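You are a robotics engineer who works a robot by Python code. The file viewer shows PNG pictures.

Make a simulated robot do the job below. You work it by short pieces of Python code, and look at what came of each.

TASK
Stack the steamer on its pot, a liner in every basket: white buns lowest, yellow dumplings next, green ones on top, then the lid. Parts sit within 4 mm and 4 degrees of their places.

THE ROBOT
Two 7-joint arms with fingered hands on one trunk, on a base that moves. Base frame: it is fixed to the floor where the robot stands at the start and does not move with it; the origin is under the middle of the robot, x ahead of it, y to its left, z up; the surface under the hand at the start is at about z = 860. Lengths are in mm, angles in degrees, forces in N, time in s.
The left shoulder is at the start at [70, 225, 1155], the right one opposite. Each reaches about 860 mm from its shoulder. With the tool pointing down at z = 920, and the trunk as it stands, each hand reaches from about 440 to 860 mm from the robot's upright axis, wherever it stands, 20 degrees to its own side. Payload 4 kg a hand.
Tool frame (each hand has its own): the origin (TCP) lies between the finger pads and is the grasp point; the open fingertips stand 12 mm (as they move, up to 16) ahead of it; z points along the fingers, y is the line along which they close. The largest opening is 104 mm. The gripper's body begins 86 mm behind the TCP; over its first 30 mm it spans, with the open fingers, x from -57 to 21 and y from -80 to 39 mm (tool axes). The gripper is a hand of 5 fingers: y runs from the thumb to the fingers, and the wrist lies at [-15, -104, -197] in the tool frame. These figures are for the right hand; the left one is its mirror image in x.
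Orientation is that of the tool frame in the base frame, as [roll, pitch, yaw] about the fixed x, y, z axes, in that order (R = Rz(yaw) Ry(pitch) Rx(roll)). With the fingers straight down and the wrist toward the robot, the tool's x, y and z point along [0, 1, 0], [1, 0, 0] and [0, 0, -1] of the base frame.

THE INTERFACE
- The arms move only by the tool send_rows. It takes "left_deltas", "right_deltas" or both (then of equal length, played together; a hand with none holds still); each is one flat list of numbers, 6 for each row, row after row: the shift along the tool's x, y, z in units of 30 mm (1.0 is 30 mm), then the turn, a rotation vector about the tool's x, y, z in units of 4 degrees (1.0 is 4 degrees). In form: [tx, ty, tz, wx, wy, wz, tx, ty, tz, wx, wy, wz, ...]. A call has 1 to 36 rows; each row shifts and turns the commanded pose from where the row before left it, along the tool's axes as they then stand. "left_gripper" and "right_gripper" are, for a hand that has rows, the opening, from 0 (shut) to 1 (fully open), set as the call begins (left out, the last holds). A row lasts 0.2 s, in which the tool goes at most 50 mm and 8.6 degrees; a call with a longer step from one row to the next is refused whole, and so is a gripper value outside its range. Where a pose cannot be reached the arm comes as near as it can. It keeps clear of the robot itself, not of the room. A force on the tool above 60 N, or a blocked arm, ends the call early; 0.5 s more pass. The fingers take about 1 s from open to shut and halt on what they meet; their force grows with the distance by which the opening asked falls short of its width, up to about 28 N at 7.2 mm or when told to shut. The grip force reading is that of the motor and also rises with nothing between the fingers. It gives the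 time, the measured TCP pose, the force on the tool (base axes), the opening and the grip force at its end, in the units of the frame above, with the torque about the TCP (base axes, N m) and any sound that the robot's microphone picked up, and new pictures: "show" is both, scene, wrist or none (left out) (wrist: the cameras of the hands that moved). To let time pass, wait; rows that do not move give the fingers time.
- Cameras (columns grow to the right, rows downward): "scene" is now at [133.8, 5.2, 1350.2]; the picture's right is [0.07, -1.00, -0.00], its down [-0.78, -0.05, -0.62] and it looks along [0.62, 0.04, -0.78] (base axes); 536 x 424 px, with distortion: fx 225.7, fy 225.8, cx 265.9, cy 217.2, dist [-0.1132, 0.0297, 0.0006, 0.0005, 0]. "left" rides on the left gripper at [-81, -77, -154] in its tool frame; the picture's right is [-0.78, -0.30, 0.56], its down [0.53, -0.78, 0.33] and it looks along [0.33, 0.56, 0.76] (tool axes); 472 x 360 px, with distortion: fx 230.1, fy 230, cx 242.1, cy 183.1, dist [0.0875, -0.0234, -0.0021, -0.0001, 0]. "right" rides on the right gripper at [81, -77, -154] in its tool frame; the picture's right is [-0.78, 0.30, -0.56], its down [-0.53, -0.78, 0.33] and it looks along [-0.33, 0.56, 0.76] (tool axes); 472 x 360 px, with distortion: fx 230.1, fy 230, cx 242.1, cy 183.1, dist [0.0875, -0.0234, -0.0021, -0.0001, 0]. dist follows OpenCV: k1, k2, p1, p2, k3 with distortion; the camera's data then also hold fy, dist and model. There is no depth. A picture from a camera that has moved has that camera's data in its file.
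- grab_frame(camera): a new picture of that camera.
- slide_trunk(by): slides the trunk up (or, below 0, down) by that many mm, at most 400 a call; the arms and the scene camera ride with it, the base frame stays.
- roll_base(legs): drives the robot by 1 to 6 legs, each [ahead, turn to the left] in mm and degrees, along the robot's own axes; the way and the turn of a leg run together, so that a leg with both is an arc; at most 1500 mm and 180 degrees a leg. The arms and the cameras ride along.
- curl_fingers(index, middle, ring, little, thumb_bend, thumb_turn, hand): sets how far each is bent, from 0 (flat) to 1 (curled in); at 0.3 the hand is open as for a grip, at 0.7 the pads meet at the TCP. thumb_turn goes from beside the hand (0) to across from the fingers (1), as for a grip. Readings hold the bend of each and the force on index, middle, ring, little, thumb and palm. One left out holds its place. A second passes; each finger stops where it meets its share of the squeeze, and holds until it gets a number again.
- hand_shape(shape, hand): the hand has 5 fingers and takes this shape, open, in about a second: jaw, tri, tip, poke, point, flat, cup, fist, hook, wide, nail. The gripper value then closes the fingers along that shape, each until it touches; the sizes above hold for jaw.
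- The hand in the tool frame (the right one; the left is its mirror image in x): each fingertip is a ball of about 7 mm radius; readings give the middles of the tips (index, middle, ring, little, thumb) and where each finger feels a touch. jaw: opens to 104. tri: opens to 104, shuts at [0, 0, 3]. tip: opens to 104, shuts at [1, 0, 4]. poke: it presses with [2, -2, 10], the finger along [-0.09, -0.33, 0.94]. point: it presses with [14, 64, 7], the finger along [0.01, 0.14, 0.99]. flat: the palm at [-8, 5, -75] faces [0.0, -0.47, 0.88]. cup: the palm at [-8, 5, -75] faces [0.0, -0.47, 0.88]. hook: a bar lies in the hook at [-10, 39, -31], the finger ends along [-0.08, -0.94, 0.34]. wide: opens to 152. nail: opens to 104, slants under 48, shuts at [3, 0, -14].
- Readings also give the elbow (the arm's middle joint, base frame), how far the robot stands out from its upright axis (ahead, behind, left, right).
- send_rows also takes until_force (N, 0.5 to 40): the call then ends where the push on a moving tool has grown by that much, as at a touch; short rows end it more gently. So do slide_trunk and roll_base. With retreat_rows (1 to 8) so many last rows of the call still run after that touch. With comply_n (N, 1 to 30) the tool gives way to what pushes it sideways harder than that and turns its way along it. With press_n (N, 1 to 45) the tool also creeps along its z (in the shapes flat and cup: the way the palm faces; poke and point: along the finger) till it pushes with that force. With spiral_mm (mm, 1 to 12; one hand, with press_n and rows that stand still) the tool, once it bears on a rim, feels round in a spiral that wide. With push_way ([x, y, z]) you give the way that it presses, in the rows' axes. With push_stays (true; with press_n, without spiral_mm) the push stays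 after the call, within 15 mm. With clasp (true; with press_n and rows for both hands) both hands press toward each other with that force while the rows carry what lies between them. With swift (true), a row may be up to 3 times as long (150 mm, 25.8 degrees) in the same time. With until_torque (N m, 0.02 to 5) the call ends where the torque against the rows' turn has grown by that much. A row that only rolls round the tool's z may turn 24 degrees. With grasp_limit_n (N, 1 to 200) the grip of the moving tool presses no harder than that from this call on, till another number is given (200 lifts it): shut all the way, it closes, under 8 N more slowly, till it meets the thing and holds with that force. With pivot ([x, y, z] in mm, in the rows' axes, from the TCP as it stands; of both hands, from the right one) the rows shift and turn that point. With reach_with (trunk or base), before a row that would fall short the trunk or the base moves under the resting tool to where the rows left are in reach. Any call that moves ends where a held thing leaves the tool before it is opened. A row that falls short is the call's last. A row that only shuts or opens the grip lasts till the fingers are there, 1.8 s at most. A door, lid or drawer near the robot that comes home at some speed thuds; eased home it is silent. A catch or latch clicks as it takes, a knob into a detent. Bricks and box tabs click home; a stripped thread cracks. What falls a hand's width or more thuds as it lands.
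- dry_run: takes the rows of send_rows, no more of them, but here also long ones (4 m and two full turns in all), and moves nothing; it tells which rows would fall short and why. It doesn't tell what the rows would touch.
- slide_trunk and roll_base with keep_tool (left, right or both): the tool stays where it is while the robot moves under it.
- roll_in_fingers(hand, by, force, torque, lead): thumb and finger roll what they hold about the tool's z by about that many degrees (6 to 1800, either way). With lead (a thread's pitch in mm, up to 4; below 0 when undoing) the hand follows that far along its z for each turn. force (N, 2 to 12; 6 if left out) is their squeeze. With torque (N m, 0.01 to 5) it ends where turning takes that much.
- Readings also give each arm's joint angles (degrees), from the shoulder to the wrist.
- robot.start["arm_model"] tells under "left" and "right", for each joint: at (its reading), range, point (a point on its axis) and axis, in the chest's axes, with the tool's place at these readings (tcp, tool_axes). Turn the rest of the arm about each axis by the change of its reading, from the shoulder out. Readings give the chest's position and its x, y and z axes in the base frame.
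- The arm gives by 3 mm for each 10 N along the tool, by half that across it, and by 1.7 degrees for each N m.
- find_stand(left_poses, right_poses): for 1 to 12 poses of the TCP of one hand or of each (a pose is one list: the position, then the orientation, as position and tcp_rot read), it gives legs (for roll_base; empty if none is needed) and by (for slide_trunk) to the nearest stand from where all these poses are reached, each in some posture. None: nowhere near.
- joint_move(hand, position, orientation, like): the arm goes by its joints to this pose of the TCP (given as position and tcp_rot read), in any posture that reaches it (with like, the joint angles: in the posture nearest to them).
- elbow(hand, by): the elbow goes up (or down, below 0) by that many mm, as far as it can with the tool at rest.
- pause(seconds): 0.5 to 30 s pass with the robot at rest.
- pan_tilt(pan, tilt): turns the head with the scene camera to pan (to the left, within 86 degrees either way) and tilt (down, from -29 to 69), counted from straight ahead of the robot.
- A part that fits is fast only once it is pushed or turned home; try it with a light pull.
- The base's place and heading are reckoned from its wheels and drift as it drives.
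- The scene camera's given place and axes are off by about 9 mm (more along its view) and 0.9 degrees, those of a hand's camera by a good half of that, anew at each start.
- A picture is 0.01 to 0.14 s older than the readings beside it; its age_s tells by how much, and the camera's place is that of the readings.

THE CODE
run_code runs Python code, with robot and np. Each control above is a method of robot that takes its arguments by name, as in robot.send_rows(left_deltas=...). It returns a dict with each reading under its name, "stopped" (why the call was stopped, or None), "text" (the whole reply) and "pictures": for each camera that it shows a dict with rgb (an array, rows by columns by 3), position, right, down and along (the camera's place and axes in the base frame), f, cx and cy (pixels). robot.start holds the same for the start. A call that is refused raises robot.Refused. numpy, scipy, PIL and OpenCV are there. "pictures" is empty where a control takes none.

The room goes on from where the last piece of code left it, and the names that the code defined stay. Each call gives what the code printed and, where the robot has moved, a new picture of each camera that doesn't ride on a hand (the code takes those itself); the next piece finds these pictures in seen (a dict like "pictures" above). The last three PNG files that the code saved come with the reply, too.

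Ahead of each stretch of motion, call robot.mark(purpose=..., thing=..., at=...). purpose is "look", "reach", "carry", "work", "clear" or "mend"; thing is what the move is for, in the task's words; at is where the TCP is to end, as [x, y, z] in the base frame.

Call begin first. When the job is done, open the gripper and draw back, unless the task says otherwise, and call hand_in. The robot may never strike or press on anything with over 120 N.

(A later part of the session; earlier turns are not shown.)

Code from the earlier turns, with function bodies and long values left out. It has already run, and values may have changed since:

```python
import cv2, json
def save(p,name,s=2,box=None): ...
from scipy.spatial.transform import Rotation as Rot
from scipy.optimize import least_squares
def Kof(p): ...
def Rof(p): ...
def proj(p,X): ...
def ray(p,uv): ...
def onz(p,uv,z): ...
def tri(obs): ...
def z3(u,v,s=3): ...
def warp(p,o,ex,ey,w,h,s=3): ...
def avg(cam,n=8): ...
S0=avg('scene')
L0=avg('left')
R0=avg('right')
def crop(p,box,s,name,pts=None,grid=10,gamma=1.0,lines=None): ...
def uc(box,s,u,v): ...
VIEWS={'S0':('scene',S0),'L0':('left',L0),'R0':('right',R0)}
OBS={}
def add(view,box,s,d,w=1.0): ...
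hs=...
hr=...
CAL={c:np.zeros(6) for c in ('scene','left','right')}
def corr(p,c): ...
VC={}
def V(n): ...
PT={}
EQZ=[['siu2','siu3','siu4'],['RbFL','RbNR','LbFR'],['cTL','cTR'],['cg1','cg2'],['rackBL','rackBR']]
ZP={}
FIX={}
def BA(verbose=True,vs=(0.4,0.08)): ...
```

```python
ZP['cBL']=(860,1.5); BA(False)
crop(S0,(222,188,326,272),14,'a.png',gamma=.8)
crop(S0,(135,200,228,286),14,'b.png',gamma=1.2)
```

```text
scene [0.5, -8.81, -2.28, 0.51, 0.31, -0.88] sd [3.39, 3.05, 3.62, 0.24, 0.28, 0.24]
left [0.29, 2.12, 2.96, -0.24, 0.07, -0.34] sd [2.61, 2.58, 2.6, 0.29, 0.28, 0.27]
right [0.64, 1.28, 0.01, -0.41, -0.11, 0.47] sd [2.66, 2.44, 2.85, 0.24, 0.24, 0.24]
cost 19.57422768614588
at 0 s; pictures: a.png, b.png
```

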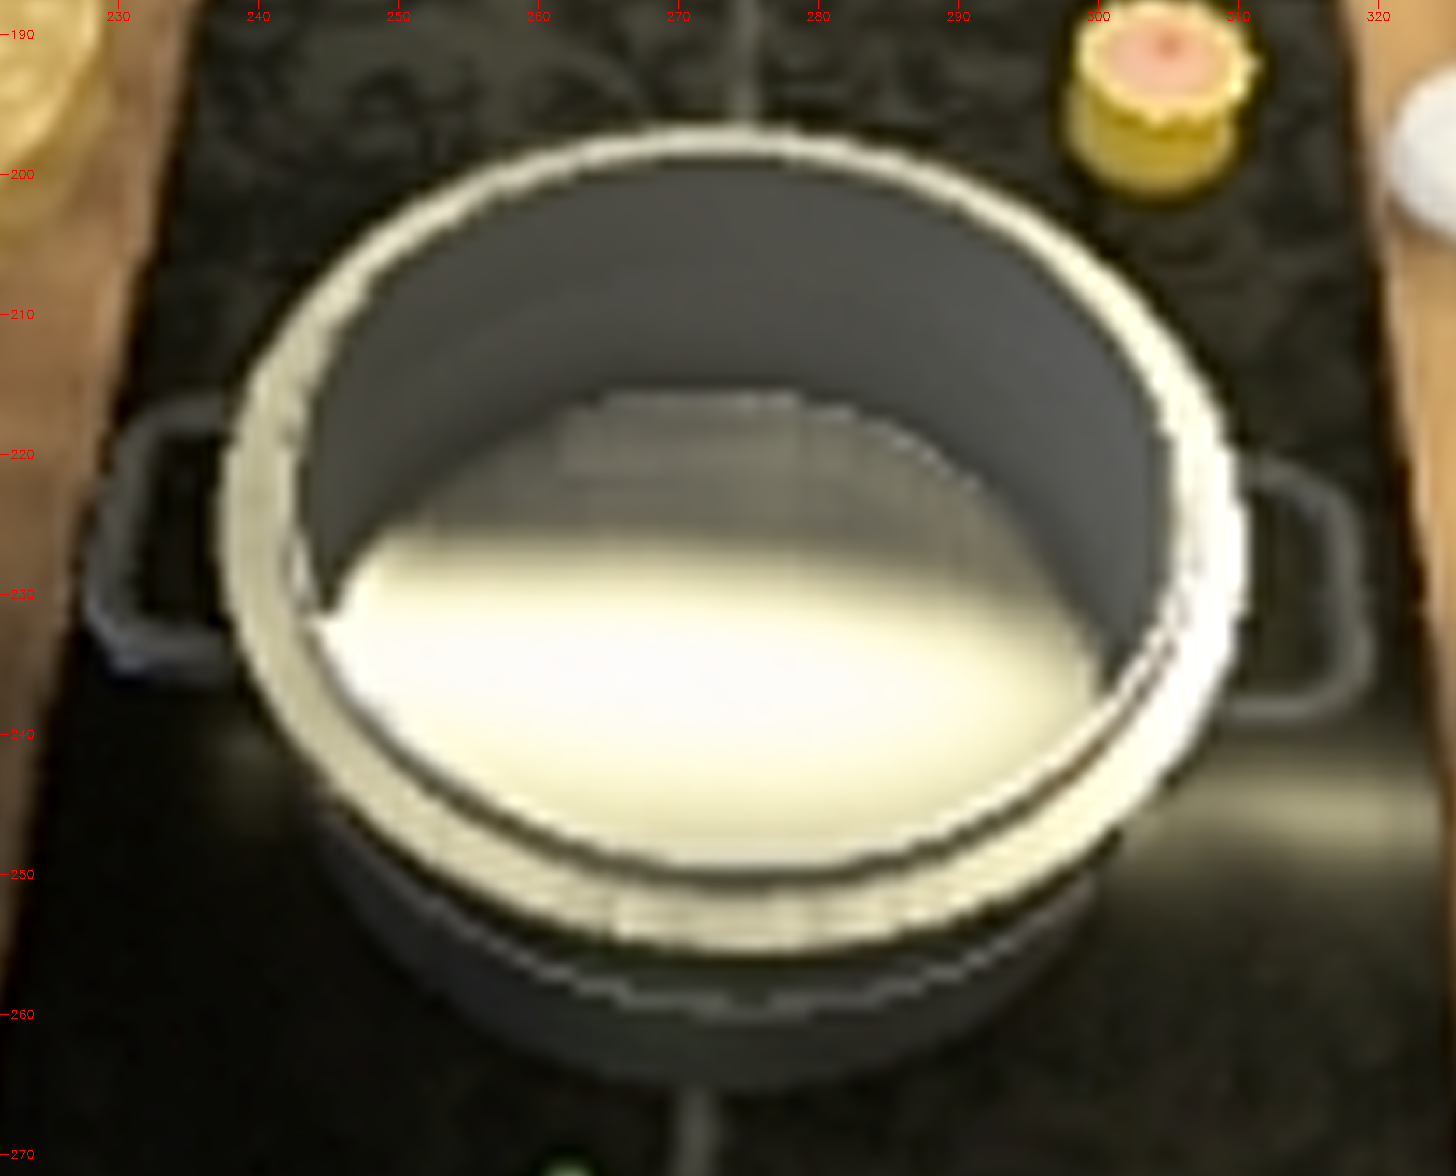

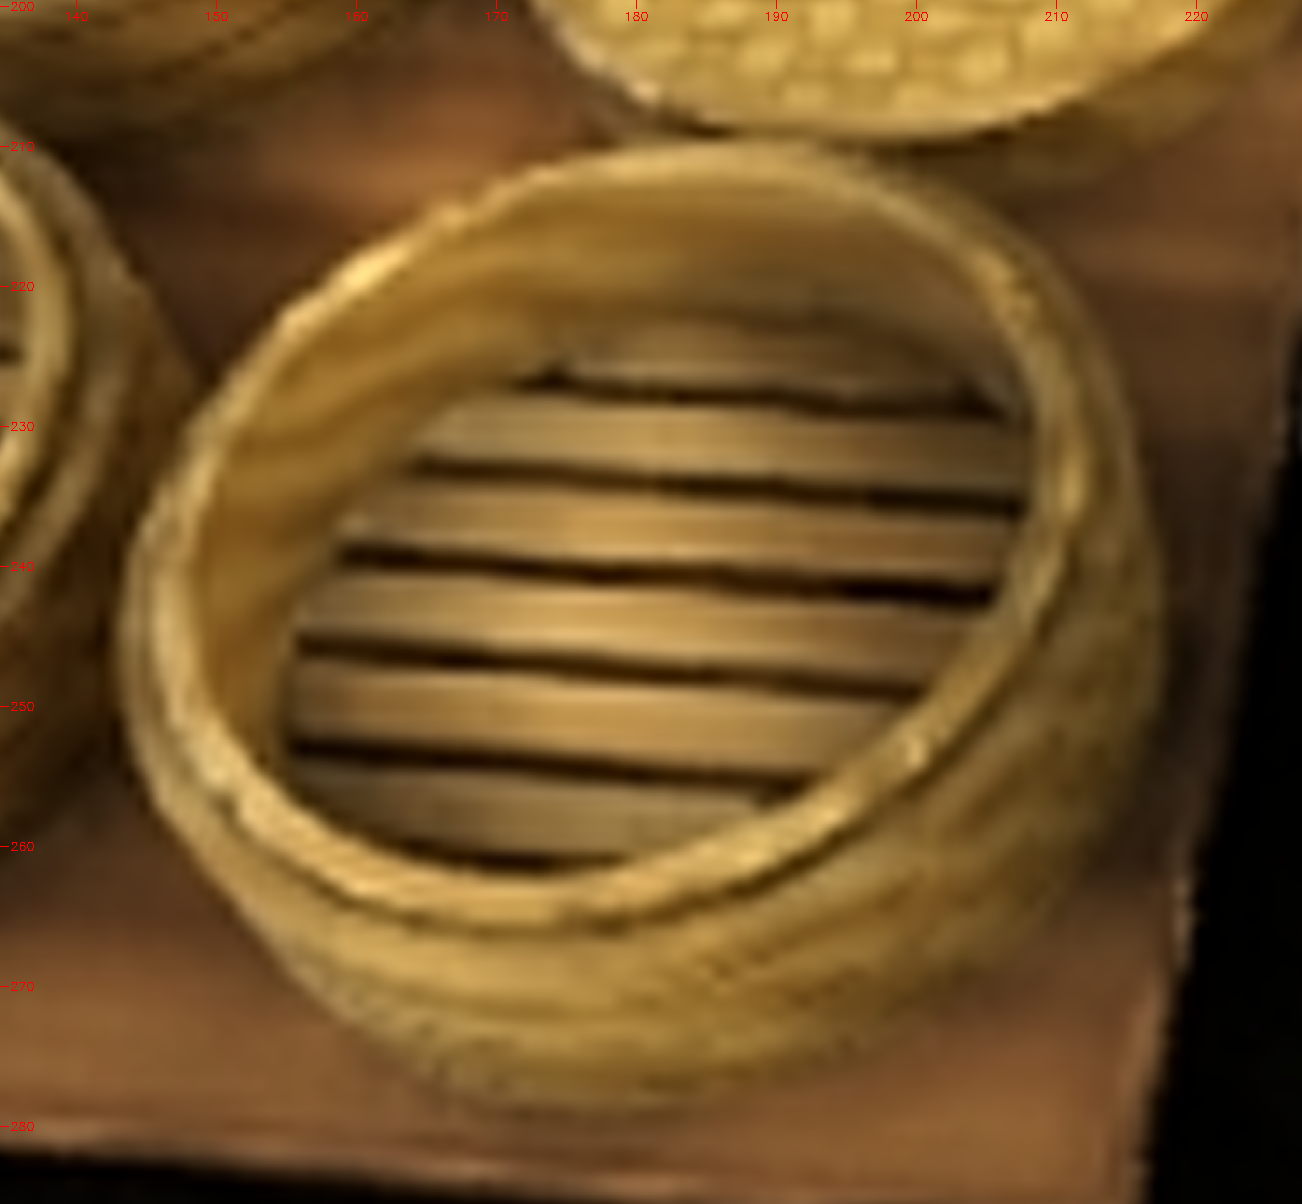

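```python
def circ(c,r,z,n=180,a0=0,a1=360):
    a=np.radians(np.linspace(a0,a1,n)); return np.c_[c[0]+r*np.cos(a),c[1]+r*np.sin(a),np.full(n,z)]
def rres(p,uv,c,r,z):
    X=onz(p,uv,z); return np.hypot(X[:,0]-c[0],X[:,1]-c[1])-r
def U(box,s,l): return np.array([uc(box,s,*q) for q in l])
potS=U((222,188),14,[(220,520),(240,640),(330,790),(500,905),(745,953),(1000,900),(1160,775),(1248,560),(1225,440),(245,400)])
potL=U((130,140),5,[(1208,850),(1225,750),(1300,630),(1400,562),(1600,520),(1235,1010),(1270,1090)])
lipS=U((222,188),14,[(735,157),(520,195),(370,305),(300,480),(950,200),(1110,330),(1172,500)])
lipL=U((130,140),5,[(1600,577),(1450,605),(1330,690),(1272,850),(1290,990),(1330,1080)])
f=lambda x:np.r_[rres(V('S0'),potS,x[:2],x[2],x[3]),rres(V('L0'),potL,x[:2],x[2],x[3]),rres(V('S0'),lipS,x[:2],x[4],x[5]),rres(V('L0'),lipL,x[:2],x[4],x[5])]
o=least_squares(f,[480,0,85,930,72,938]); print('pot',o.x,o.fun); POT=o.x
inA=U((135,200),14,[(195,600),(215,480),(300,340),(480,220),(720,180),(900,222),(1010,330),(1035,450),(1000,595),(900,715),(760,815),(530,877),(350,835),(235,740)])
flA=U((135,200),14,[(285,740),(297,640),(340,535),(420,440),(560,355),(760,315),(920,345)])
botA=U((135,200),14,[(620,1112),(800,1070),(950,985),(1080,850),(1162,660),(470,1090)])
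shA=U((135,200),14,[(118,650),(135,540),(160,790),(1000,230),(1080,320),(520,985)])
S=V('S0')
f=lambda x:np.r_[rres(S,inA,x[:2],x[2],x[3]),rres(S,flA,x[:2],x[2],x[4]),rres(S,botA,x[:2],x[5],865),rres(S,shA,x[:2],x[5],x[6])]
o=least_squares(f,[430,220,70,920,880,82,912]); print('A',o.x,o.fun); BA_=o.x
for l in ([(345,552),(990,597)],[(300,643),(920,692)],[(410,466),(1020,507)],[(292,746),(810,783)]):
    X=onz(S,U((135,200),14,l),o.x[4]); d=X[0]-X[1]; print('slat',np.degrees(np.arctan2(d[1],d[0])))
X=onz(S,U((222,188),14,[(110,530),(1345,600),(185,412),(1270,475),(170,655),(1280,707)]),920); print(X)
for i in (0,2,4): d=X[i]-X[i+1]; print('handle',np.degrees(np.arctan2(d[1],d[0])))
for n,q,z in [('g0',(1057,798),872),('b0',(1295,818),872)]: print(n,onz(S,uc((85,150),6,*q),z))
for n,q in dict(b1=(391,472),b2=(577,1124),b3=(1012,1060),g1=(603,615),g2=(845,708),g3=(1025,720)).items(): print(n,onz(S,uc((280,140),8,*q),877))
print('lid',onz(S,uc((85,150),6,695,240),890))
print('edge',onz(S,U((85,150),6,[(300,895),(800,925)]),860))
```

```text
pot [472.7   4.5  88.3 926.2  75.4 933.6] [-0.3 -0.5  0.3  0.4  0.   0.1 -0.5  0.5  0.2 -0.   0.6 -0.1 -0.7 -0.6 -0.9  0.9  0.4 -0.3 -0.3 -1.1 -1.5  1.3  0.2 -0.6 -0.2  0.5  0.6  0.6  0.9  0.1]
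A [424.  229.2  71.7 919.1 877.3  86.2 910.8] [-1.1 -0.3  1.3  0.7 -1.2  0.2  0.9  0.5  0.9 -0.5 -0.   0.7 -0.6 -0.6 -0.8 -1.1 -0.1  0.7  0.2 -0.2  0.7  1.5  0.3 -0.7 -1.4 -0.2  0.7  0.7  0.9 -0.8 -0.7
 -0.8  0.6]
slat 90.73645341171283
slat 90.40586132587785
slat 90.6742322220634
slat 91.14289940973575
[[ 462.1  111.8  920. ]
 [ 465.  -101.9  920. ]
 [ 489.4  103.   920. ]
 [ 491.4  -90.4  920. ]
 [ 436.9   97.1  920. ]
 [ 441.8  -89.4  920. ]]
handle 90.77093223453355
handle 90.61239008805805
handle 91.50067586384313
g0 [[343.2  25.1 872. ]]
b0 [[342.1 -64.6 872. ]]
b1 [[ 617.8 -153.7  877. ]]
b2 [[ 361.5 -182.7  877. ]]
b3 [[ 389.1 -321.9  877. ]]
g1 [[ 554.5 -222.9  877. ]]
g2 [[ 519.9 -302.3  877. ]]
g3 [[ 519.8 -367.7  877. ]]
lid [[609.2 229.6 890. ]]
edge [[281.  307.5 860. ]
 [290.8 115.1 860. ]]
at 0 s; pictures: none, as the robot has not moved
```

```python
def Rd(psi=0,tilt=0,lean=0):
    # tool down; psi: heading of tool y; tilt>0 swings the fingers (z) toward +y heading; lean about tool y
    R0_=np.array([[0,1,0],[1,0,0],[0,0,-1.]]).T
    return Rot.from_euler('z',psi,degrees=True).as_matrix()@R0_@Rot.from_euler('x',-tilt,degrees=True).as_matrix()@Rot.from_euler('y',lean,degrees=True).as_matrix()
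def rpy(R): return Rot.from_matrix(R).as_euler('xyz',degrees=True)
def Rm(e): return Rot.from_euler('xyz',e,degrees=True).as_matrix()
def P6(p,R): return [float(v) for v in list(p)+list(rpy(R))]
print(np.round(Rd(0,55),2))
AM=robot.start['arm_model']
def fk(h,q,chest=(0.5,0.1,1153.8)):
    m=AM[h]; R=np.eye(3); t=np.zeros(3); pts=[]
    for i in range(7):
        a=np.array(m['axis'][i]); a=a/np.linalg.norm(a); p=np.array(m['point'][i])
        pts.append(R@p+t+chest)
        Ri=Rot.from_rotvec(a*np.radians(q[i]-m['at'][i])).as_matrix()
        t=R@(p-Ri@p)+t; R=R@Ri
    return R@np.array(m['tcp'])+t+chest, R@np.array(m['tool_axes']).T, np.array(pts)
print(fk('left',AM['left']['at'])[:2])
def ik(h,p,R,chest,q0=None):
    m=AM[h]; lo,hi=np.array(m['range']).T; q0=np.clip(m['at'] if q0 is None else q0,lo+1,hi-1)
    def f(q):
        a,b,_=fk(h,q,chest); return np.r_[a-p,200*Rot.from_matrix(R.T@b).as_rotvec(),0.003*(q-q0),0.05*((q-(lo+hi)/2)/((hi-lo)/2))**8*10]
    o=least_squares(f,q0,bounds=(lo,hi)); return o.x,np.linalg.norm(o.fun[:6]),fk(h,o.x,chest)[2]
TR_={'b0':([342,-65,876],Rd(45)),'b0b':([342,-65,876],Rd(-30)),'g0':([343,25,872],Rd(90)),'siu4':([359,-384,880],Rd(-45)),'liner':([606,-269,990],Rd(0)),'lin1':([454,-22,1010],Rd(55,55)),'lin3':([454,-22,1100],Rd(55,55)),
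 'top45':([473,4,1130],Rd(45)),'top-45':([473,4,1130],Rd(-45)),'top135':([473,4,1130],Rd(135)),'low-45':([445,-24,955],Rd(-45)),'low135':([445,-24,955],Rd(135))}
TL_={'A':([345,229,897],Rd(0)),'A90':([424,308,897],Rd(-90)),'A45':([368,285,897],Rd(-45)),'on3':([417,60,1090],Rd(-45)),'lid':([473,4,1140],Rd(0)),'g0':([343,25,872],Rd(-90))}
for ch in ((0,0,1154),(0,0,1304),(-120,0,1154),(-100,0,1254)):
    print('chest',ch)
    for h,T in (('right',TR_),('left',TL_)):
        for k,(p,R) in T.items():
            q,e,pts=ik(h,np.array(p,float),R,np.array(ch,float)); print('  ',h,k,np.round(q),round(e,1),'elbow',np.round(pts[3]))
print(robot.find_stand(right_poses=[P6(*v) for v in TR_.values()],left_poses=[P6(*v) for v in TL_.values()])['text'])
```

```text
[[ 0.   0.6  0.8]
 [ 1.   0.   0. ]
 [ 0.   0.8 -0.6]]
(array([ 604.1,  105. , 1118.8]), array([[-0.,  1.,  0.],
       [ 1.,  0., -0.],
       [-0.,  0., -1.]]))
chest (0, 0, 1154)
   right b0 [ 39.  43. -59. 144.  38. -83.  37.] 0.2 elbow [ 238. -437.  965.]
   right b0b [  98.   11. -114.  136.   63. -103.  157.] 0.0 elbow [ 395. -271. 1189.]
   right g0 [ 48.  28. -63. 125.  66. -76.  -8.] 0.0 elbow [ 298. -364.  959.]
   right siu4 [ 45.  91. -66. 144.  37. -86. 105.] 0.0 elbow [  85. -555. 1151.]
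   right liner [ 64.  49. -48. 101.  52. -85.  39.] 0.0 elbow [ 280. -465. 1066.]
   right lin1 [ 18.  42. -32. 133.  50. -23.   0.] 0.0 elbow [ 163. -439.  920.]
   right lin3 [ 29.  37. -25. 137.  52. -40.  10.] 0.0 elbow [ 217. -415.  927.]
   right top45 [ 91.  25. -59. 108.  78. -90.  36.] 0.0 elbow [ 377. -347. 1171.]
   right top-45 [ 134.    4. -107.   94.  104.  -98.  124.] 0.0 elbow [ 310. -229. 1381.]
   right top135 [  98.   15.  -69.   71.  127. -101.  -66.] 0.0 elbow [ 390. -290. 1204.]
   right low-45 [ 111.    8. -110.  112.   83.  -98.  146.] 0.0 elbow [ 380. -249. 1265.]
   right low135 [ 72.  23. -64.  90. 108. -95. -67.] 0.0 elbow [ 367. -337. 1065.]
   left A [ 20.  59. -26. 144.  45. -94.  56.] 41.3 elbow [146. 505. 995.]
   left A90 [ 24.  60. -15. 106.  99. -92. -62.] 0.0 elbow [ 157.  507. 1005.]
   left A45 [ 56.  95. -71. 135.  84. -41.  -5.] 0.0 elbow [  66.  555. 1165.]
   left on3 [ 82.  37. -52. 127.  80. -92.  39.] 0.0 elbow [ 342.  411. 1128.]
   left lid [114.  21. -82. 109.  80. -97.  86.] 0.0 elbow [ 355.  325. 1287.]
   left g0 [ 39.  33. -52. 128.  68. -81. -16.] 0.0 elbow [258. 394. 941.]
chest (0, 0, 1304)
   right b0 [ 21.  44. -66. 127.  18. -60.  31.] 0.0 elbow [ 168. -440. 1073.]
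   right b0b [  -7.    5.  -47.  121.  -38. -100.   66.] 0.0 elbow [  41. -240.  975.]
   right g0 [ 35.  29. -71. 110.  55. -59. -22.] 0.0 elbow [ 245. -369. 1063.]
   right siu4 [ 18.  77. -63. 127.  12. -77. 113.] 0.0 elbow [ 107. -542. 1217.]
   right liner [ 45.  47. -47.  98.  39. -70.  39.] 0.0 elbow [ 246. -455. 1145.]
   right lin1 [ 18.  47. -56. 115.  43.   8.  -2.] 0.0 elbow [ 154. -457. 1084.]
   right lin3 [ 16.  46. -41. 127.  49. -10.  -3.] 0.0 elbow [ 150. -453. 1079.]
   right top45 [ 67.  26. -60. 117.  57. -86.  33.] 0.0 elbow [ 353. -355. 1194.]
   right top-45 [ 113.    4. -108.  102.   85.  -98.  139.] 0.0 elbow [ 377. -227. 1427.]
   right top135 [ 77.  17. -66.  80. 110. -96. -69.] 0.0 elbow [ 385. -302. 1240.]
   right low-45 [  84.    7. -112.  105.   57. -102.  147.] 0.0 elbow [ 397. -249. 1261.]
   right low135 [ 54.  21. -64.  84.  92. -90. -80.] 0.0 elbow [ 331. -325. 1127.]
   left A [ 17.  67. -66. 137.   3. -69.  80.] 0.0 elbow [ 121.  521. 1167.]
   left A90 [ 11.  46. -12.  94.  83. -87. -78.] 0.0 elbow [ 132.  460. 1080.]
   left A45 [ 34.  82. -75. 122.  58. -24.   3.] 0.0 elbow [ 109.  550. 1255.]
   left on3 [ 52.  38. -52. 132.  54. -87.  31.] 0.0 elbow [ 290.  414. 1146.]
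   left lid [ 92.  22. -86. 118.  57. -97.  93.] 0.0 elbow [ 383.  329. 1318.]
   left g0 [ 29.  36. -64. 114.  59. -60. -29.] 0.0 elbow [ 213.  404. 1066.]
chest (-120, 0, 1154)
   right b0 [ 47.  38. -55. 122.  49. -75.  23.] 0.0 elbow [ 153. -417.  978.]
   right b0b [  90.   21. -106.  118.   54.  -99.  129.] 0.0 elbow [ 265. -326. 1151.]
   right g0 [ 52.  22. -56. 100.  74. -77. -27.] 0.0 elbow [ 204. -331.  972.]
   right siu4 [ 46.  71. -55. 122.  38. -92.  90.] 0.0 elbow [  46. -531. 1077.]
   right liner [ 73.  32. -49.  67.  48. -77.  23.] 0.0 elbow [ 228. -388. 1082.]
   right lin1 [ 29.  28. -27. 108.  77. -32. -31.] 0.0 elbow [ 108. -370.  903.]
   right lin3 [ 41.  30. -28. 112.  70. -37. -12.] 0.0 elbow [ 153. -382.  946.]
   right top45 [ 88.  16. -55.  81.  72. -88.  14.] 0.0 elbow [ 272. -301. 1157.]
   right top-45 [ 122.   -1. -106.   67.   90. -100.  105.] 0.0 elbow [ 233. -202. 1323.]
   right top135 [ 108.  -11. -113.    8.  156. -115. -103.] 8.7 elbow [ 257. -143. 1244.]
   right low-45 [ 101.    8. -104.   88.   71.  -98.  123.] 0.0 elbow [ 274. -253. 1213.]
   right low135 [  82.   10.  -73.   51.  111. -100.  -91.] 0.0 elbow [ 276. -263. 1117.]
   left A [ 38.  57. -43. 132.  39. -87.  57.] 0.0 elbow [  77.  496. 1014.]
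   left A90 [ 52.  48. -36.  77.  96. -94. -71.] 0.0 elbow [ 140.  462. 1025.]
   left A45 [ 21.  48.  -7. 113.  69. -84. -18.] 0.0 elbow [ 47. 468. 951.]
   left on3 [ 78.  29. -49. 102.  72. -92.  19.] 0.0 elbow [ 243.  370. 1105.]
   left lid [102.  15. -74.  84.  65. -96.  65.] 0.0 elbow [ 266.  291. 1227.]
   left g0 [ 45.  25. -45. 104.  73. -85. -33.] 0.0 elbow [176. 349. 947.]
chest (-100, 0, 1254)
   right b0 [ 35.  39. -60. 118.  37. -64.  21.] 0.0 elbow [ 130. -420. 1041.]
   right b0b [  71.   21. -105.  114.   35. -101.  128.] 0.0 elbow [ 265. -327. 1146.]
   right g0 [ 43.  23. -61.  97.  67. -67. -33.] 0.0 elbow [ 189. -337. 1033.]
   right siu4 [ 27.  67. -51. 118.  24. -83.  95.] 0.0 elbow [  45. -523. 1133.]
   right liner [ 61.  35. -49.  73.  44. -69.  27.] 0.0 elbow [ 220. -401. 1128.]
   right lin1 [ 43.  46. -68. 103.  45.   8.  12.] 0.0 elbow [ 142. -448. 1082.]
   right lin3 [ 27.  31. -29. 112.  76. -28. -29.] 0.0 elbow [ 114. -387. 1005.]
   right top45 [ 75.  20. -55.  93.  63. -84.  18.] 0.0 elbow [ 278. -320. 1181.]
   right top-45 [ 111.    3. -105.   80.   81.  -99.  118.] 0.0 elbow [ 280. -221. 1369.]
   right top135 [  93.    3.  -77.   40.  120. -103.  -91.] 0.0 elbow [ 300. -224. 1274.]
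   right low-45 [  86.    9. -104.   90.   57.  -99.  128.] 0.0 elbow [ 298. -255. 1229.]
   right low135 [ 69.  11. -66.  55.  99. -96. -93.] 0.0 elbow [ 278. -270. 1144.]
   left A [ 23.  57. -47. 128.  23. -74.  60.] 0.0 elbow [  57.  494. 1083.]
   left A90 [ 37.  43. -27.  76.  87. -91. -79.] 0.0 elbow [ 131.  445. 1067.]
   left A45 [  6.  42.  -4. 110.  62. -75. -27.] 0.0 elbow [  15.  445. 1012.]
   left on3 [ 61.  30. -47. 111.  61. -88.  18.] 0.0 elbow [ 232.  379. 1124.]
   left lid [ 89.  18. -74.  96.  54. -96.  72.] 0.0 elbow [ 290.  308. 1254.]
   left g0 [ 34.  26. -49. 100.  66. -75. -40.] 0.0 elbow [ 151.  354. 1010.]
legs: [[0.0, -90.0], [-75.0, 0.0], [0.0, 90.0]]
by: 100.0
at 0 s; pictures: scene
```

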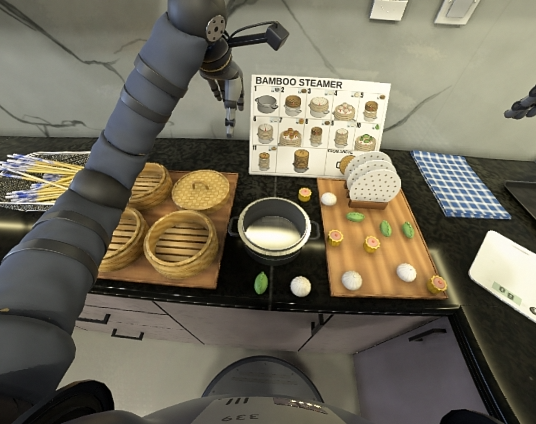

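```python
ST=dict(robot.start); LOG=[]
def upd(r,pr=True,h=None):
    for k,v in r.items():
        if k not in ('pictures',): ST[k]=v
    LOG.append({k:v for k,v in r.items() if k!='pictures'})
    if pr:
        print('t',r.get('time'),'stopped:',r['stopped'])
        for hh in ([h] if h else ['left','right']):
            if hh+'_position' in r:
                print(' ',hh,r[hh+'_position'],r[hh+'_tcp_rot'],'F',r[hh+'_ft_force'],'T',r[hh+'_ft_torque'],'w',r[hh+'_width'],'gf',r[hh+'_gripper_force'],'ff',r[hh+'_finger forces'],'elb',r[hh+'_elbow'])
        for k in r:
            if 'sound' in k or 'touch' in k or 'heard' in k: print('  ',k,r[k])
    return r
robot.mark(purpose='reach',thing='first basket',at=[368,285,1000])
r=upd(robot.slide_trunk(by=130,keep_tool='both')); print(r['text'])
def snap(name,cam,n=6):
    p=avg(cam,n); VIEWS[name]=(cam,p); p['st']=dict(ST); return p
S1=snap('S1','scene'); save(S1,'a.png',3)
```

```text
t 2.3 stopped: None
  left [603.4, 103.6, 1119.4] [-179.9, 0.0, 90.0] F [0.0, 0.7, -0.2] T [0.01, -0.04, -0.01] w 103.5 gf 0.0 ff [0.0, 0.1, 0.1, 0.1, 0.0, 0.0] elb [351.3, 332.0, 1142.7]
  right [460.4, -388.3, 1213.5] [-179.8, 0.1, 90.0] F [0.5, 0.9, -0.5] T [0.0, -0.03, 0.01] w 103.9 gf 0.1 ff [0.0, 0.0, 0.0, 0.1, 0.0, 0.0] elb [123.5, -552.3, 1264.1]
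time: 2.3
left_position: [603.4, 103.6, 1119.4]
left_tcp_rot: [-179.9, 0.0, 90.0]
left_ft_force: [0.0, 0.7, -0.2]
left_ft_torque: [0.01, -0.04, -0.01]
left_width: 103.5
left_gripper_force: 0.0
left_shape: jaw
left_bend: [0.3, 0.3, 0.3, 0.3, 0.3, 0.97]
left_finger forces: [0.0, 0.1, 0.1, 0.1, 0.0, 0.0]
left_fingertips: [[-6.3, 57.5, 2.5], [10.2, 58.9, 4.5], [27.1, 59.4, -0.9], [43.1, 56.3, -19.5], [-0.2, -59.2, 2.7]]
left_joint angles: [60.6, 20.9, -43.5, 99.9, 31.7, -102.1, 45.3]
left_elbow: [351.3, 332.0, 1142.7]
right_position: [460.4, -388.3, 1213.5]
right_tcp_rot: [-179.8, 0.1, 90.0]
right_ft_force: [0.5, 0.9, -0.5]
right_ft_torque: [0.0, -0.03, 0.01]
right_width: 103.9
right_gripper_force: 0.1
right_shape: jaw
right_bend: [0.3, 0.3, 0.3, 0.3, 0.3, 0.97]
right_finger forces: [0.0, 0.0, 0.0, 0.1, 0.0, 0.0]
right_fingertips: [[5.9, 58.2, 3.5], [-10.9, 59.4, 4.1], [-28.0, 58.8, 0.3], [-42.7, 57.1, -19.1], [-0.8, -59.4, 1.5]]
right_joint angles: [50.9, 81.8, -22.7, 119.1, 79.0, -86.5, 31.9]
right_elbow: [123.5, -552.3, 1264.1]
trunk travel left (down, up): [-780.0, 160.0]
robot x, y, heading: [-3.3, -1.0, 0.1]
stands out: [679.0, 270.0, 405.0, 622.0]
chest position: [-0.4, -0.0, 1285.2]
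chest axes: [[1.0, 0.0, 0.0], [0.0, 1.0, 0.0001], [0.0, -0.0001, 1.0]]
head pan, tilt: [3.7, 51.3]
at 2 s; pictures: scene, a.png
```

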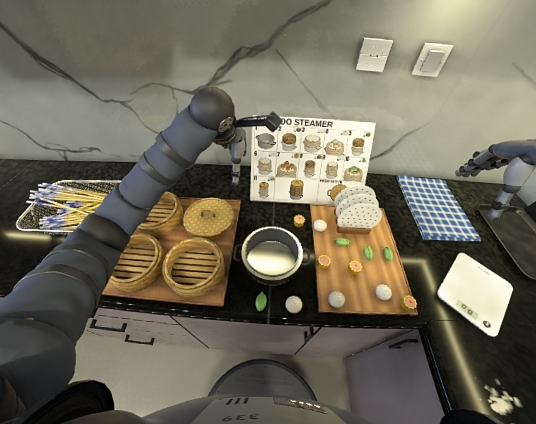

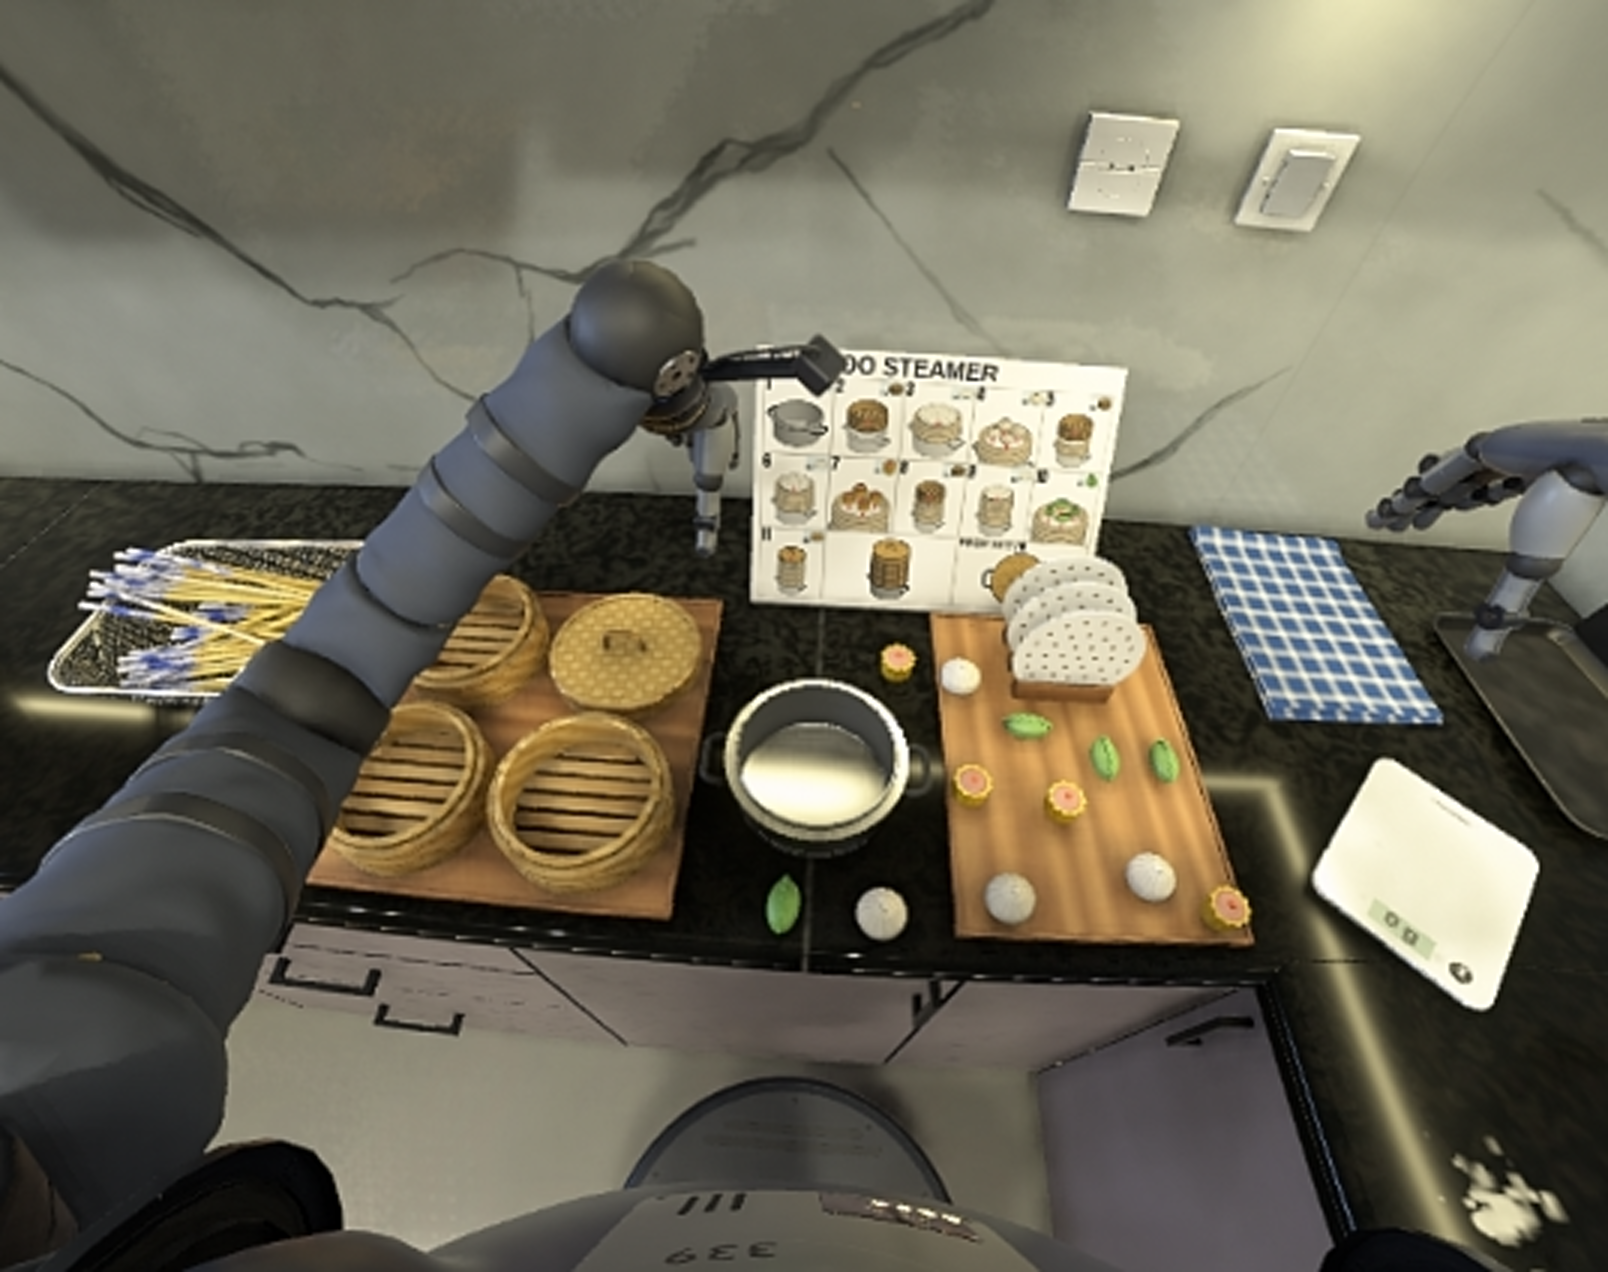

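```python
from scipy.spatial.transform import Slerp
from scipy.ndimage import gaussian_filter1d
def cur(h): return np.array(ST[h+'_position'],float),Rm(ST[h+'_tcp_rot'])
def plan(p0,R0_,wps,vmax=42,wmax=7.5,blend=12,ease=True,n=None):
    # dense polyline in a time-like parameter, corners rounded, eased at both ends
    P=[np.array(p0,float)]+[np.array(w[0],float) for w in wps]; Rs=[R0_]
    for w in wps: Rs.append(Rs[-1] if len(w)<2 or w[1] is None else w[1])
    T=[0]
    for i,w in enumerate(wps):
        v=w[2] if len(w)>2 else vmax
        T.append(T[-1]+max(np.linalg.norm(P[i+1]-P[i])/v,np.degrees(Rot.from_matrix(Rs[i].T@Rs[i+1]).magnitude())/wmax,1e-3))
    T=np.array(T); dt=0.02; pad=1.5
    t=np.arange(-pad-1,T[-1]+pad+1,dt); tc=np.clip(t,0,T[-1])
    X=np.stack([np.interp(tc,T,[p[k] for p in P]) for k in range(3)],1)
    Q=Slerp(T,Rot.from_matrix(Rs))(tc).as_quat()
    for i in range(1,len(Q)):
        if Q[i]@Q[i-1]<0: Q[i]*=-1
    k=np.ones(int(1.2/dt)|1); k/=k.sum()
    X=np.stack([np.convolve(np.pad(X[:,j],len(k)//2,'edge'),k,'valid') for j in range(3)],1)
    Q=np.stack([np.convolve(np.pad(Q[:,j],len(k)//2,'edge'),k,'valid') for j in range(4)],1)
    N=n or int(np.ceil(T[-1]+1.2)); ts=np.linspace(-0.62,T[-1]+0.62,N+1)[1:]
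    I=np.clip(np.round((ts-t[0])/dt).astype(int),0,len(t)-1)
    out=[(X[i],Rot.from_quat(Q[i]).as_matrix()) for i in I]; out[-1]=(P[-1],Rs[-1])
    return out
def rows_of(p,R,poses):
    rows=[]
    for q,S in poses:
        rows+=list(R.T@(q-p)/30)+list(np.degrees(Rot.from_matrix(R.T@S).as_rotvec())/4); p,R=q,S
    return [float(v) for v in rows]
def mkrows(h,wps,**k):
    p,R=cur(h); return rows_of(p,R,plan(p,R,wps,**k))
def dry(h,wps,**k):
    r=robot.dry_run(**{h+'_deltas':mkrows(h,wps,**k)}); print(r['text']); return r
def go(h,wps,grip=None,vmax=42,wmax=7.5,check=True,still=0,pr=True,**kw):
    rows=mkrows(h,wps,vmax=vmax,wmax=wmax)+[0.]*6*still
    a={h+'_deltas':rows}
    if grip is not None: a[h+'_gripper']=float(grip)
    return upd(robot.send_rows(**a,**kw),pr,h)
def gray(im): return cv2.cvtColor(np.asarray(im).astype(np.uint8),cv2.COLOR_RGB2GRAY).astype(np.float32)
def basis(nrm):
    nrm=np.asarray(nrm,float)/np.linalg.norm(nrm); ex=np.array([0,-1.,0]); ex=ex-nrm*(ex@nrm); ex/=np.linalg.norm(ex); return ex,np.cross(ex,nrm),nrm
def track(X,nrm,va,vb,half=14,srch=10,thr=.85):
    A,B=V(va),V(vb); ex,ey,n=basis(nrm)
    for p,m in ((A,half),(B,half+3)):
        if (X-p['position'])@p['along']<30: return None
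        if (X-p['position'])@p['along']/np.linalg.norm(X-p['position'])<.55: return None
        q=proj(p,[X+m*(i*ex+j*ey) for i in(-1,1) for j in(-1,1)]); H_,W_=p['rgb'].shape[:2]
        if q.min()<1 or q[:,0].max()>W_-2 or q[:,1].max()>H_-2: return None
    s=2
    a=warp(A,X-half*(ex+ey),ex,ey,2*half+1/s,2*half+1/s,s).astype(np.float32); b=warp(B,X-(half+srch)*(ex+ey),ex,ey,2*(half+srch)+1/s,2*(half+srch)+1/s,s).astype(np.float32)
    ra,rb=[np.linalg.norm(X-p['position'])/230*s*.6 for p in (A,B)]; m=max(ra,rb)*1.1
    a=cv2.GaussianBlur(a,(0,0),np.sqrt(m*m-ra*ra)); b=cv2.GaussianBlur(b,(0,0),np.sqrt(m*m-rb*rb))
    a=a.mean(2); b=b.mean(2)
    if a.std()<6: return None
    c=cv2.matchTemplate(b,a,cv2.TM_CCOEFF_NORMED); j,i=np.unravel_index(c.argmax(),c.shape)
    if c[j,i]<thr or min(i,j)<3 or max(i,j)>c.shape[0]-4: return None
    Hs=np.array([[c[j,i+2]+c[j,i-2]-2*c[j,i],(c[j+2,i+2]+c[j-2,i-2]-c[j+2,i-2]-c[j-2,i+2])/4],[0,c[j+2,i]+c[j-2,i]-2*c[j,i]]])/4; Hs[1,0]=Hs[0,1]
    ev=np.linalg.eigvalsh(-Hs)
    if ev[0]<0.15*ev[1] or ev[0]<1e-3: return None
    g=np.array([c[j,i+1]-c[j,i-1],c[j+1,i]-c[j-1,i]])/2; d=-np.linalg.solve(Hs,g)
    off=(np.array([i,j])+d)/s-srch
    return proj(B,X+off[0]*ex+off[1]*ey)[0],c[j,i]
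def cardplane():
    P=np.array([PT[k] for k in PT if k.startswith('c') or k.startswith('k_')]); c=P.mean(0); n=np.linalg.svd(P-c)[2][2]; return c,(n if n[2]>0 else -n)
cc,cn=cardplane(); ex,ey,_=basis(cn); o_=PT['cTL']-cn*((PT['cTL']-cc)@cn); print(cn*100,ex*100,ey*100)
AUTO={}
for i,u in enumerate(np.arange(25,410,42)):
    for j,v in enumerate(np.arange(25,290,42)):
        X=o_+u*ex+v*ey
        if u>290 and v>205: continue
        AUTO[f'k_{i}_{j}']=[proj(V('S0'),X)[0],X]
def autocard(view,srch=12):
    cc,cn=cardplane(); n=0
    for k,(uv,X) in AUTO.items():
        A=V('S0'); d=ray(A,uv)[0]; X=A['position']+d*((cc-A['position'])@cn)/(d@cn)
        t=track(X,cn,'S0',view,half=20,srch=srch,thr=.88)
        if t: OBS.setdefault(k,{})['S0']=(uv,1.); OBS[k][view]=(t[0],1.); n+=1
    print(view,'card matches',n)
def reddot(view,X,rad=6):
    p=V(view); 
    if (X-p['position'])@p['along']/np.linalg.norm(X-p['position'])<.55: return None
    a=warp(p,X-np.array([-rad*2,-rad*2,0]),[0,-1,0],[-1,0,0],4*rad+.25,4*rad+.25,4).astype(np.float32)
    m=cv2.GaussianBlur((a[...,0]-a[...,1])/(a[...,0]+20),(0,0),3); j,i=np.unravel_index(m.argmax(),m.shape)
    yy,xx=np.mgrid[:m.shape[0],:m.shape[1]]; r=np.hypot(xx-i,yy-j)/4
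    bg=np.median(m[(r>5.5)&(r<8)]); 
    if m.max()-bg<.04 or m.max()<.25: return None
    w=np.clip(m-(bg+.45*(m.max()-bg)),0,None)*(r<5.5); i,j=(w*xx).sum()/w.sum(),(w*yy).sum()/w.sum()
    q=proj(p,X+np.array([2*rad-j/4,2*rad-i/4,0]))[0]
    H_,W_=p['rgb'].shape[:2]
    return q if 2<q[0]<W_-3 and 2<q[1]<H_-3 else None
SIU=['siu1','siu2','siu3','siu4']
def autodots(view,names=None):
    for k in names or SIU:
        q=reddot(view,PT[k])
        if q is not None: OBS[k][view]=(q,1.5); print(view,k,q-proj(V(view),PT[k])[0])
for v in ('L0','R0','S1'): autocard(v)
autodots('S1')
for k in ('RbNR','RbFL','LbFR','rackBL','rackBR'):
    t=track(PT[k],[0,0,1],'S0','S1')
    if t: OBS[k]['S1']=(t[0],1.)
for k,z in (('LbNR',869),('RbNL',869)):
    t=track(onz(V('S0'),OBS[k]['S0'][0],z)[0],[0,0,1],'S0','S1')
    if t: OBS[k]['S1']=(t[0],1.)
EQZ[1]=['RbFL','RbNR','LbFR','LbNR','RbNL']
import time; t0=time.time(); BA(False); print(time.time()-t0)
for k in SIU+['RbFL','RbNR','RbNL','LbFR','LbNR','cBL','rackBL','rackBR','h6']: print(k,PT.get(k))
```

```text
[-87.1  -0.8  49.1] [   0.7 -100.    -0.4] [-49.1   0.  -87.1]
L0 card matches 29
R0 card matches 23
S1 card matches 54
S1 siu1 [-0.2 -0.3]
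S1 siu2 [-0.3 -0.1]
S1 siu3 [-0.3 -0.3]
S1 siu4 [-0.2  0.3]
scene [-1.11, -9.51, -1.32, 0.42, 0.51, -0.88] sd [3.18, 2.77, 3.4, 0.19, 0.25, 0.23]
left [1.05, 2.79, 3.4, -0.27, 0.16, -0.52] sd [2.48, 2.59, 2.54, 0.28, 0.26, 0.26]
right [1.34, 0.98, 0.05, -0.52, -0.2, 0.51] sd [2.57, 2.4, 2.75, 0.23, 0.22, 0.24]
cost 29.551710374806394
2.366807699203491
siu1 [631.8 -82.5 888. ]
siu2 [ 473.6 -153.7  895.3]
siu3 [ 460.7 -246.   895.6]
siu4 [ 357.7 -384.2  895.6]
RbFL [ 719.7 -127.6  870.3]
RbNR [ 331.3 -413.1  869.9]
RbNL [ 325.2 -130.9  870.1]
LbFR [716.6 134.3 870.1]
LbNR [321.2 123.6 870.1]
cBL [727. 100. 860.]
rackBL [ 598.3 -215.4  867.3]
rackBR [ 599.  -324.5  867.2]
h6 [ 605.3 -259.4  991.4]
at 2 s; pictures: none, as the robot has not moved
```

```python
def u2(a): return np.array([np.cos(np.radians(a)),np.sin(np.radians(a)),0])
cA=np.array([423.3,228.5,0]); pA=cA-79*u2(-45)
robot.mark(purpose='reach',thing='first basket',at=[pA[0],pA[1],898])
w=[(pA+[0,0,965],Rd(-45))]
d=dry('left',w)
```

```text
every row is in reach
left fingertips at the last pose, as now bent (base frame): [[405.0, 240.0, 962.0], [417.0, 251.0, 961.0], [430.0, 263.0, 965.0], [439.0, 275.0, 984.0], [326.0, 327.0, 963.0]]
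at 2 s; pictures: scene
```

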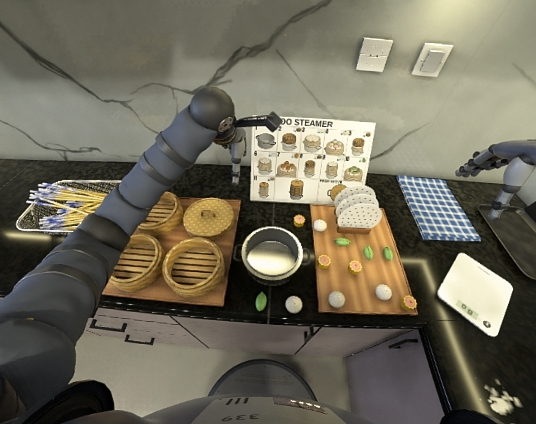

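```python
r=upd(robot.hand_shape(shape='tri',hand='left'),h='left'); print(r['left_fingertips'],r['left_bend'])
r=go('left',w,grip=0.42); print(r['left_fingertips'],r['left_bend'],r['left_joint angles'],r['chest position'])
L1=snap('L1','left'); S2=snap('S2','scene')
save(L1,'a.png',3); crop(S2,(20,130,330,330),5,'b.png')
```

```text
t 3.2 stopped: None
  left [603.5, 103.8, 1119.5] [-179.9, 0.0, 90.0] F [0.2, -0.5, 0.1] T [0.0, -0.02, 0.02] w 101.8 gf 0.2 ff [0.0, 0.0, 0.1, 0.0, 0.0, 0.0] elb [350.7, 331.0, 1145.1]
[[-9.1, 58.0, 3.1], [8.8, 58.7, 4.4], [25.6, -7.3, -52.2], [37.0, -8.7, -55.9], [-0.2, -59.2, 2.7]] [0.31, 0.3, 0.93, 0.92, 0.3, 0.97]
t 5.7 stopped: None
  left [367.8, 284.4, 963.7] [179.7, -0.2, 45.0] F [0.2, -0.3, 0.2] T [-0.02, 0.01, -0.03] w 44.4 gf 0.0 ff [0.0, 0.0, 0.1, 0.0, 0.1, 0.0] elb [90.9, 554.5, 1290.7]
[[-9.3, 29.9, 4.3], [10.0, 29.3, 4.1], [25.1, -6.3, -54.9], [35.8, -8.5, -60.9], [0.1, -29.9, 2.8]] [0.53, 0.53, 0.95, 0.96, 0.52, 1.0] [-6.8, 92.7, -22.2, 131.4, 71.9, -29.4, -0.3] [1.1, -0.3, 1285.2]
at 6 s; pictures: scene, a.png, b.png
```

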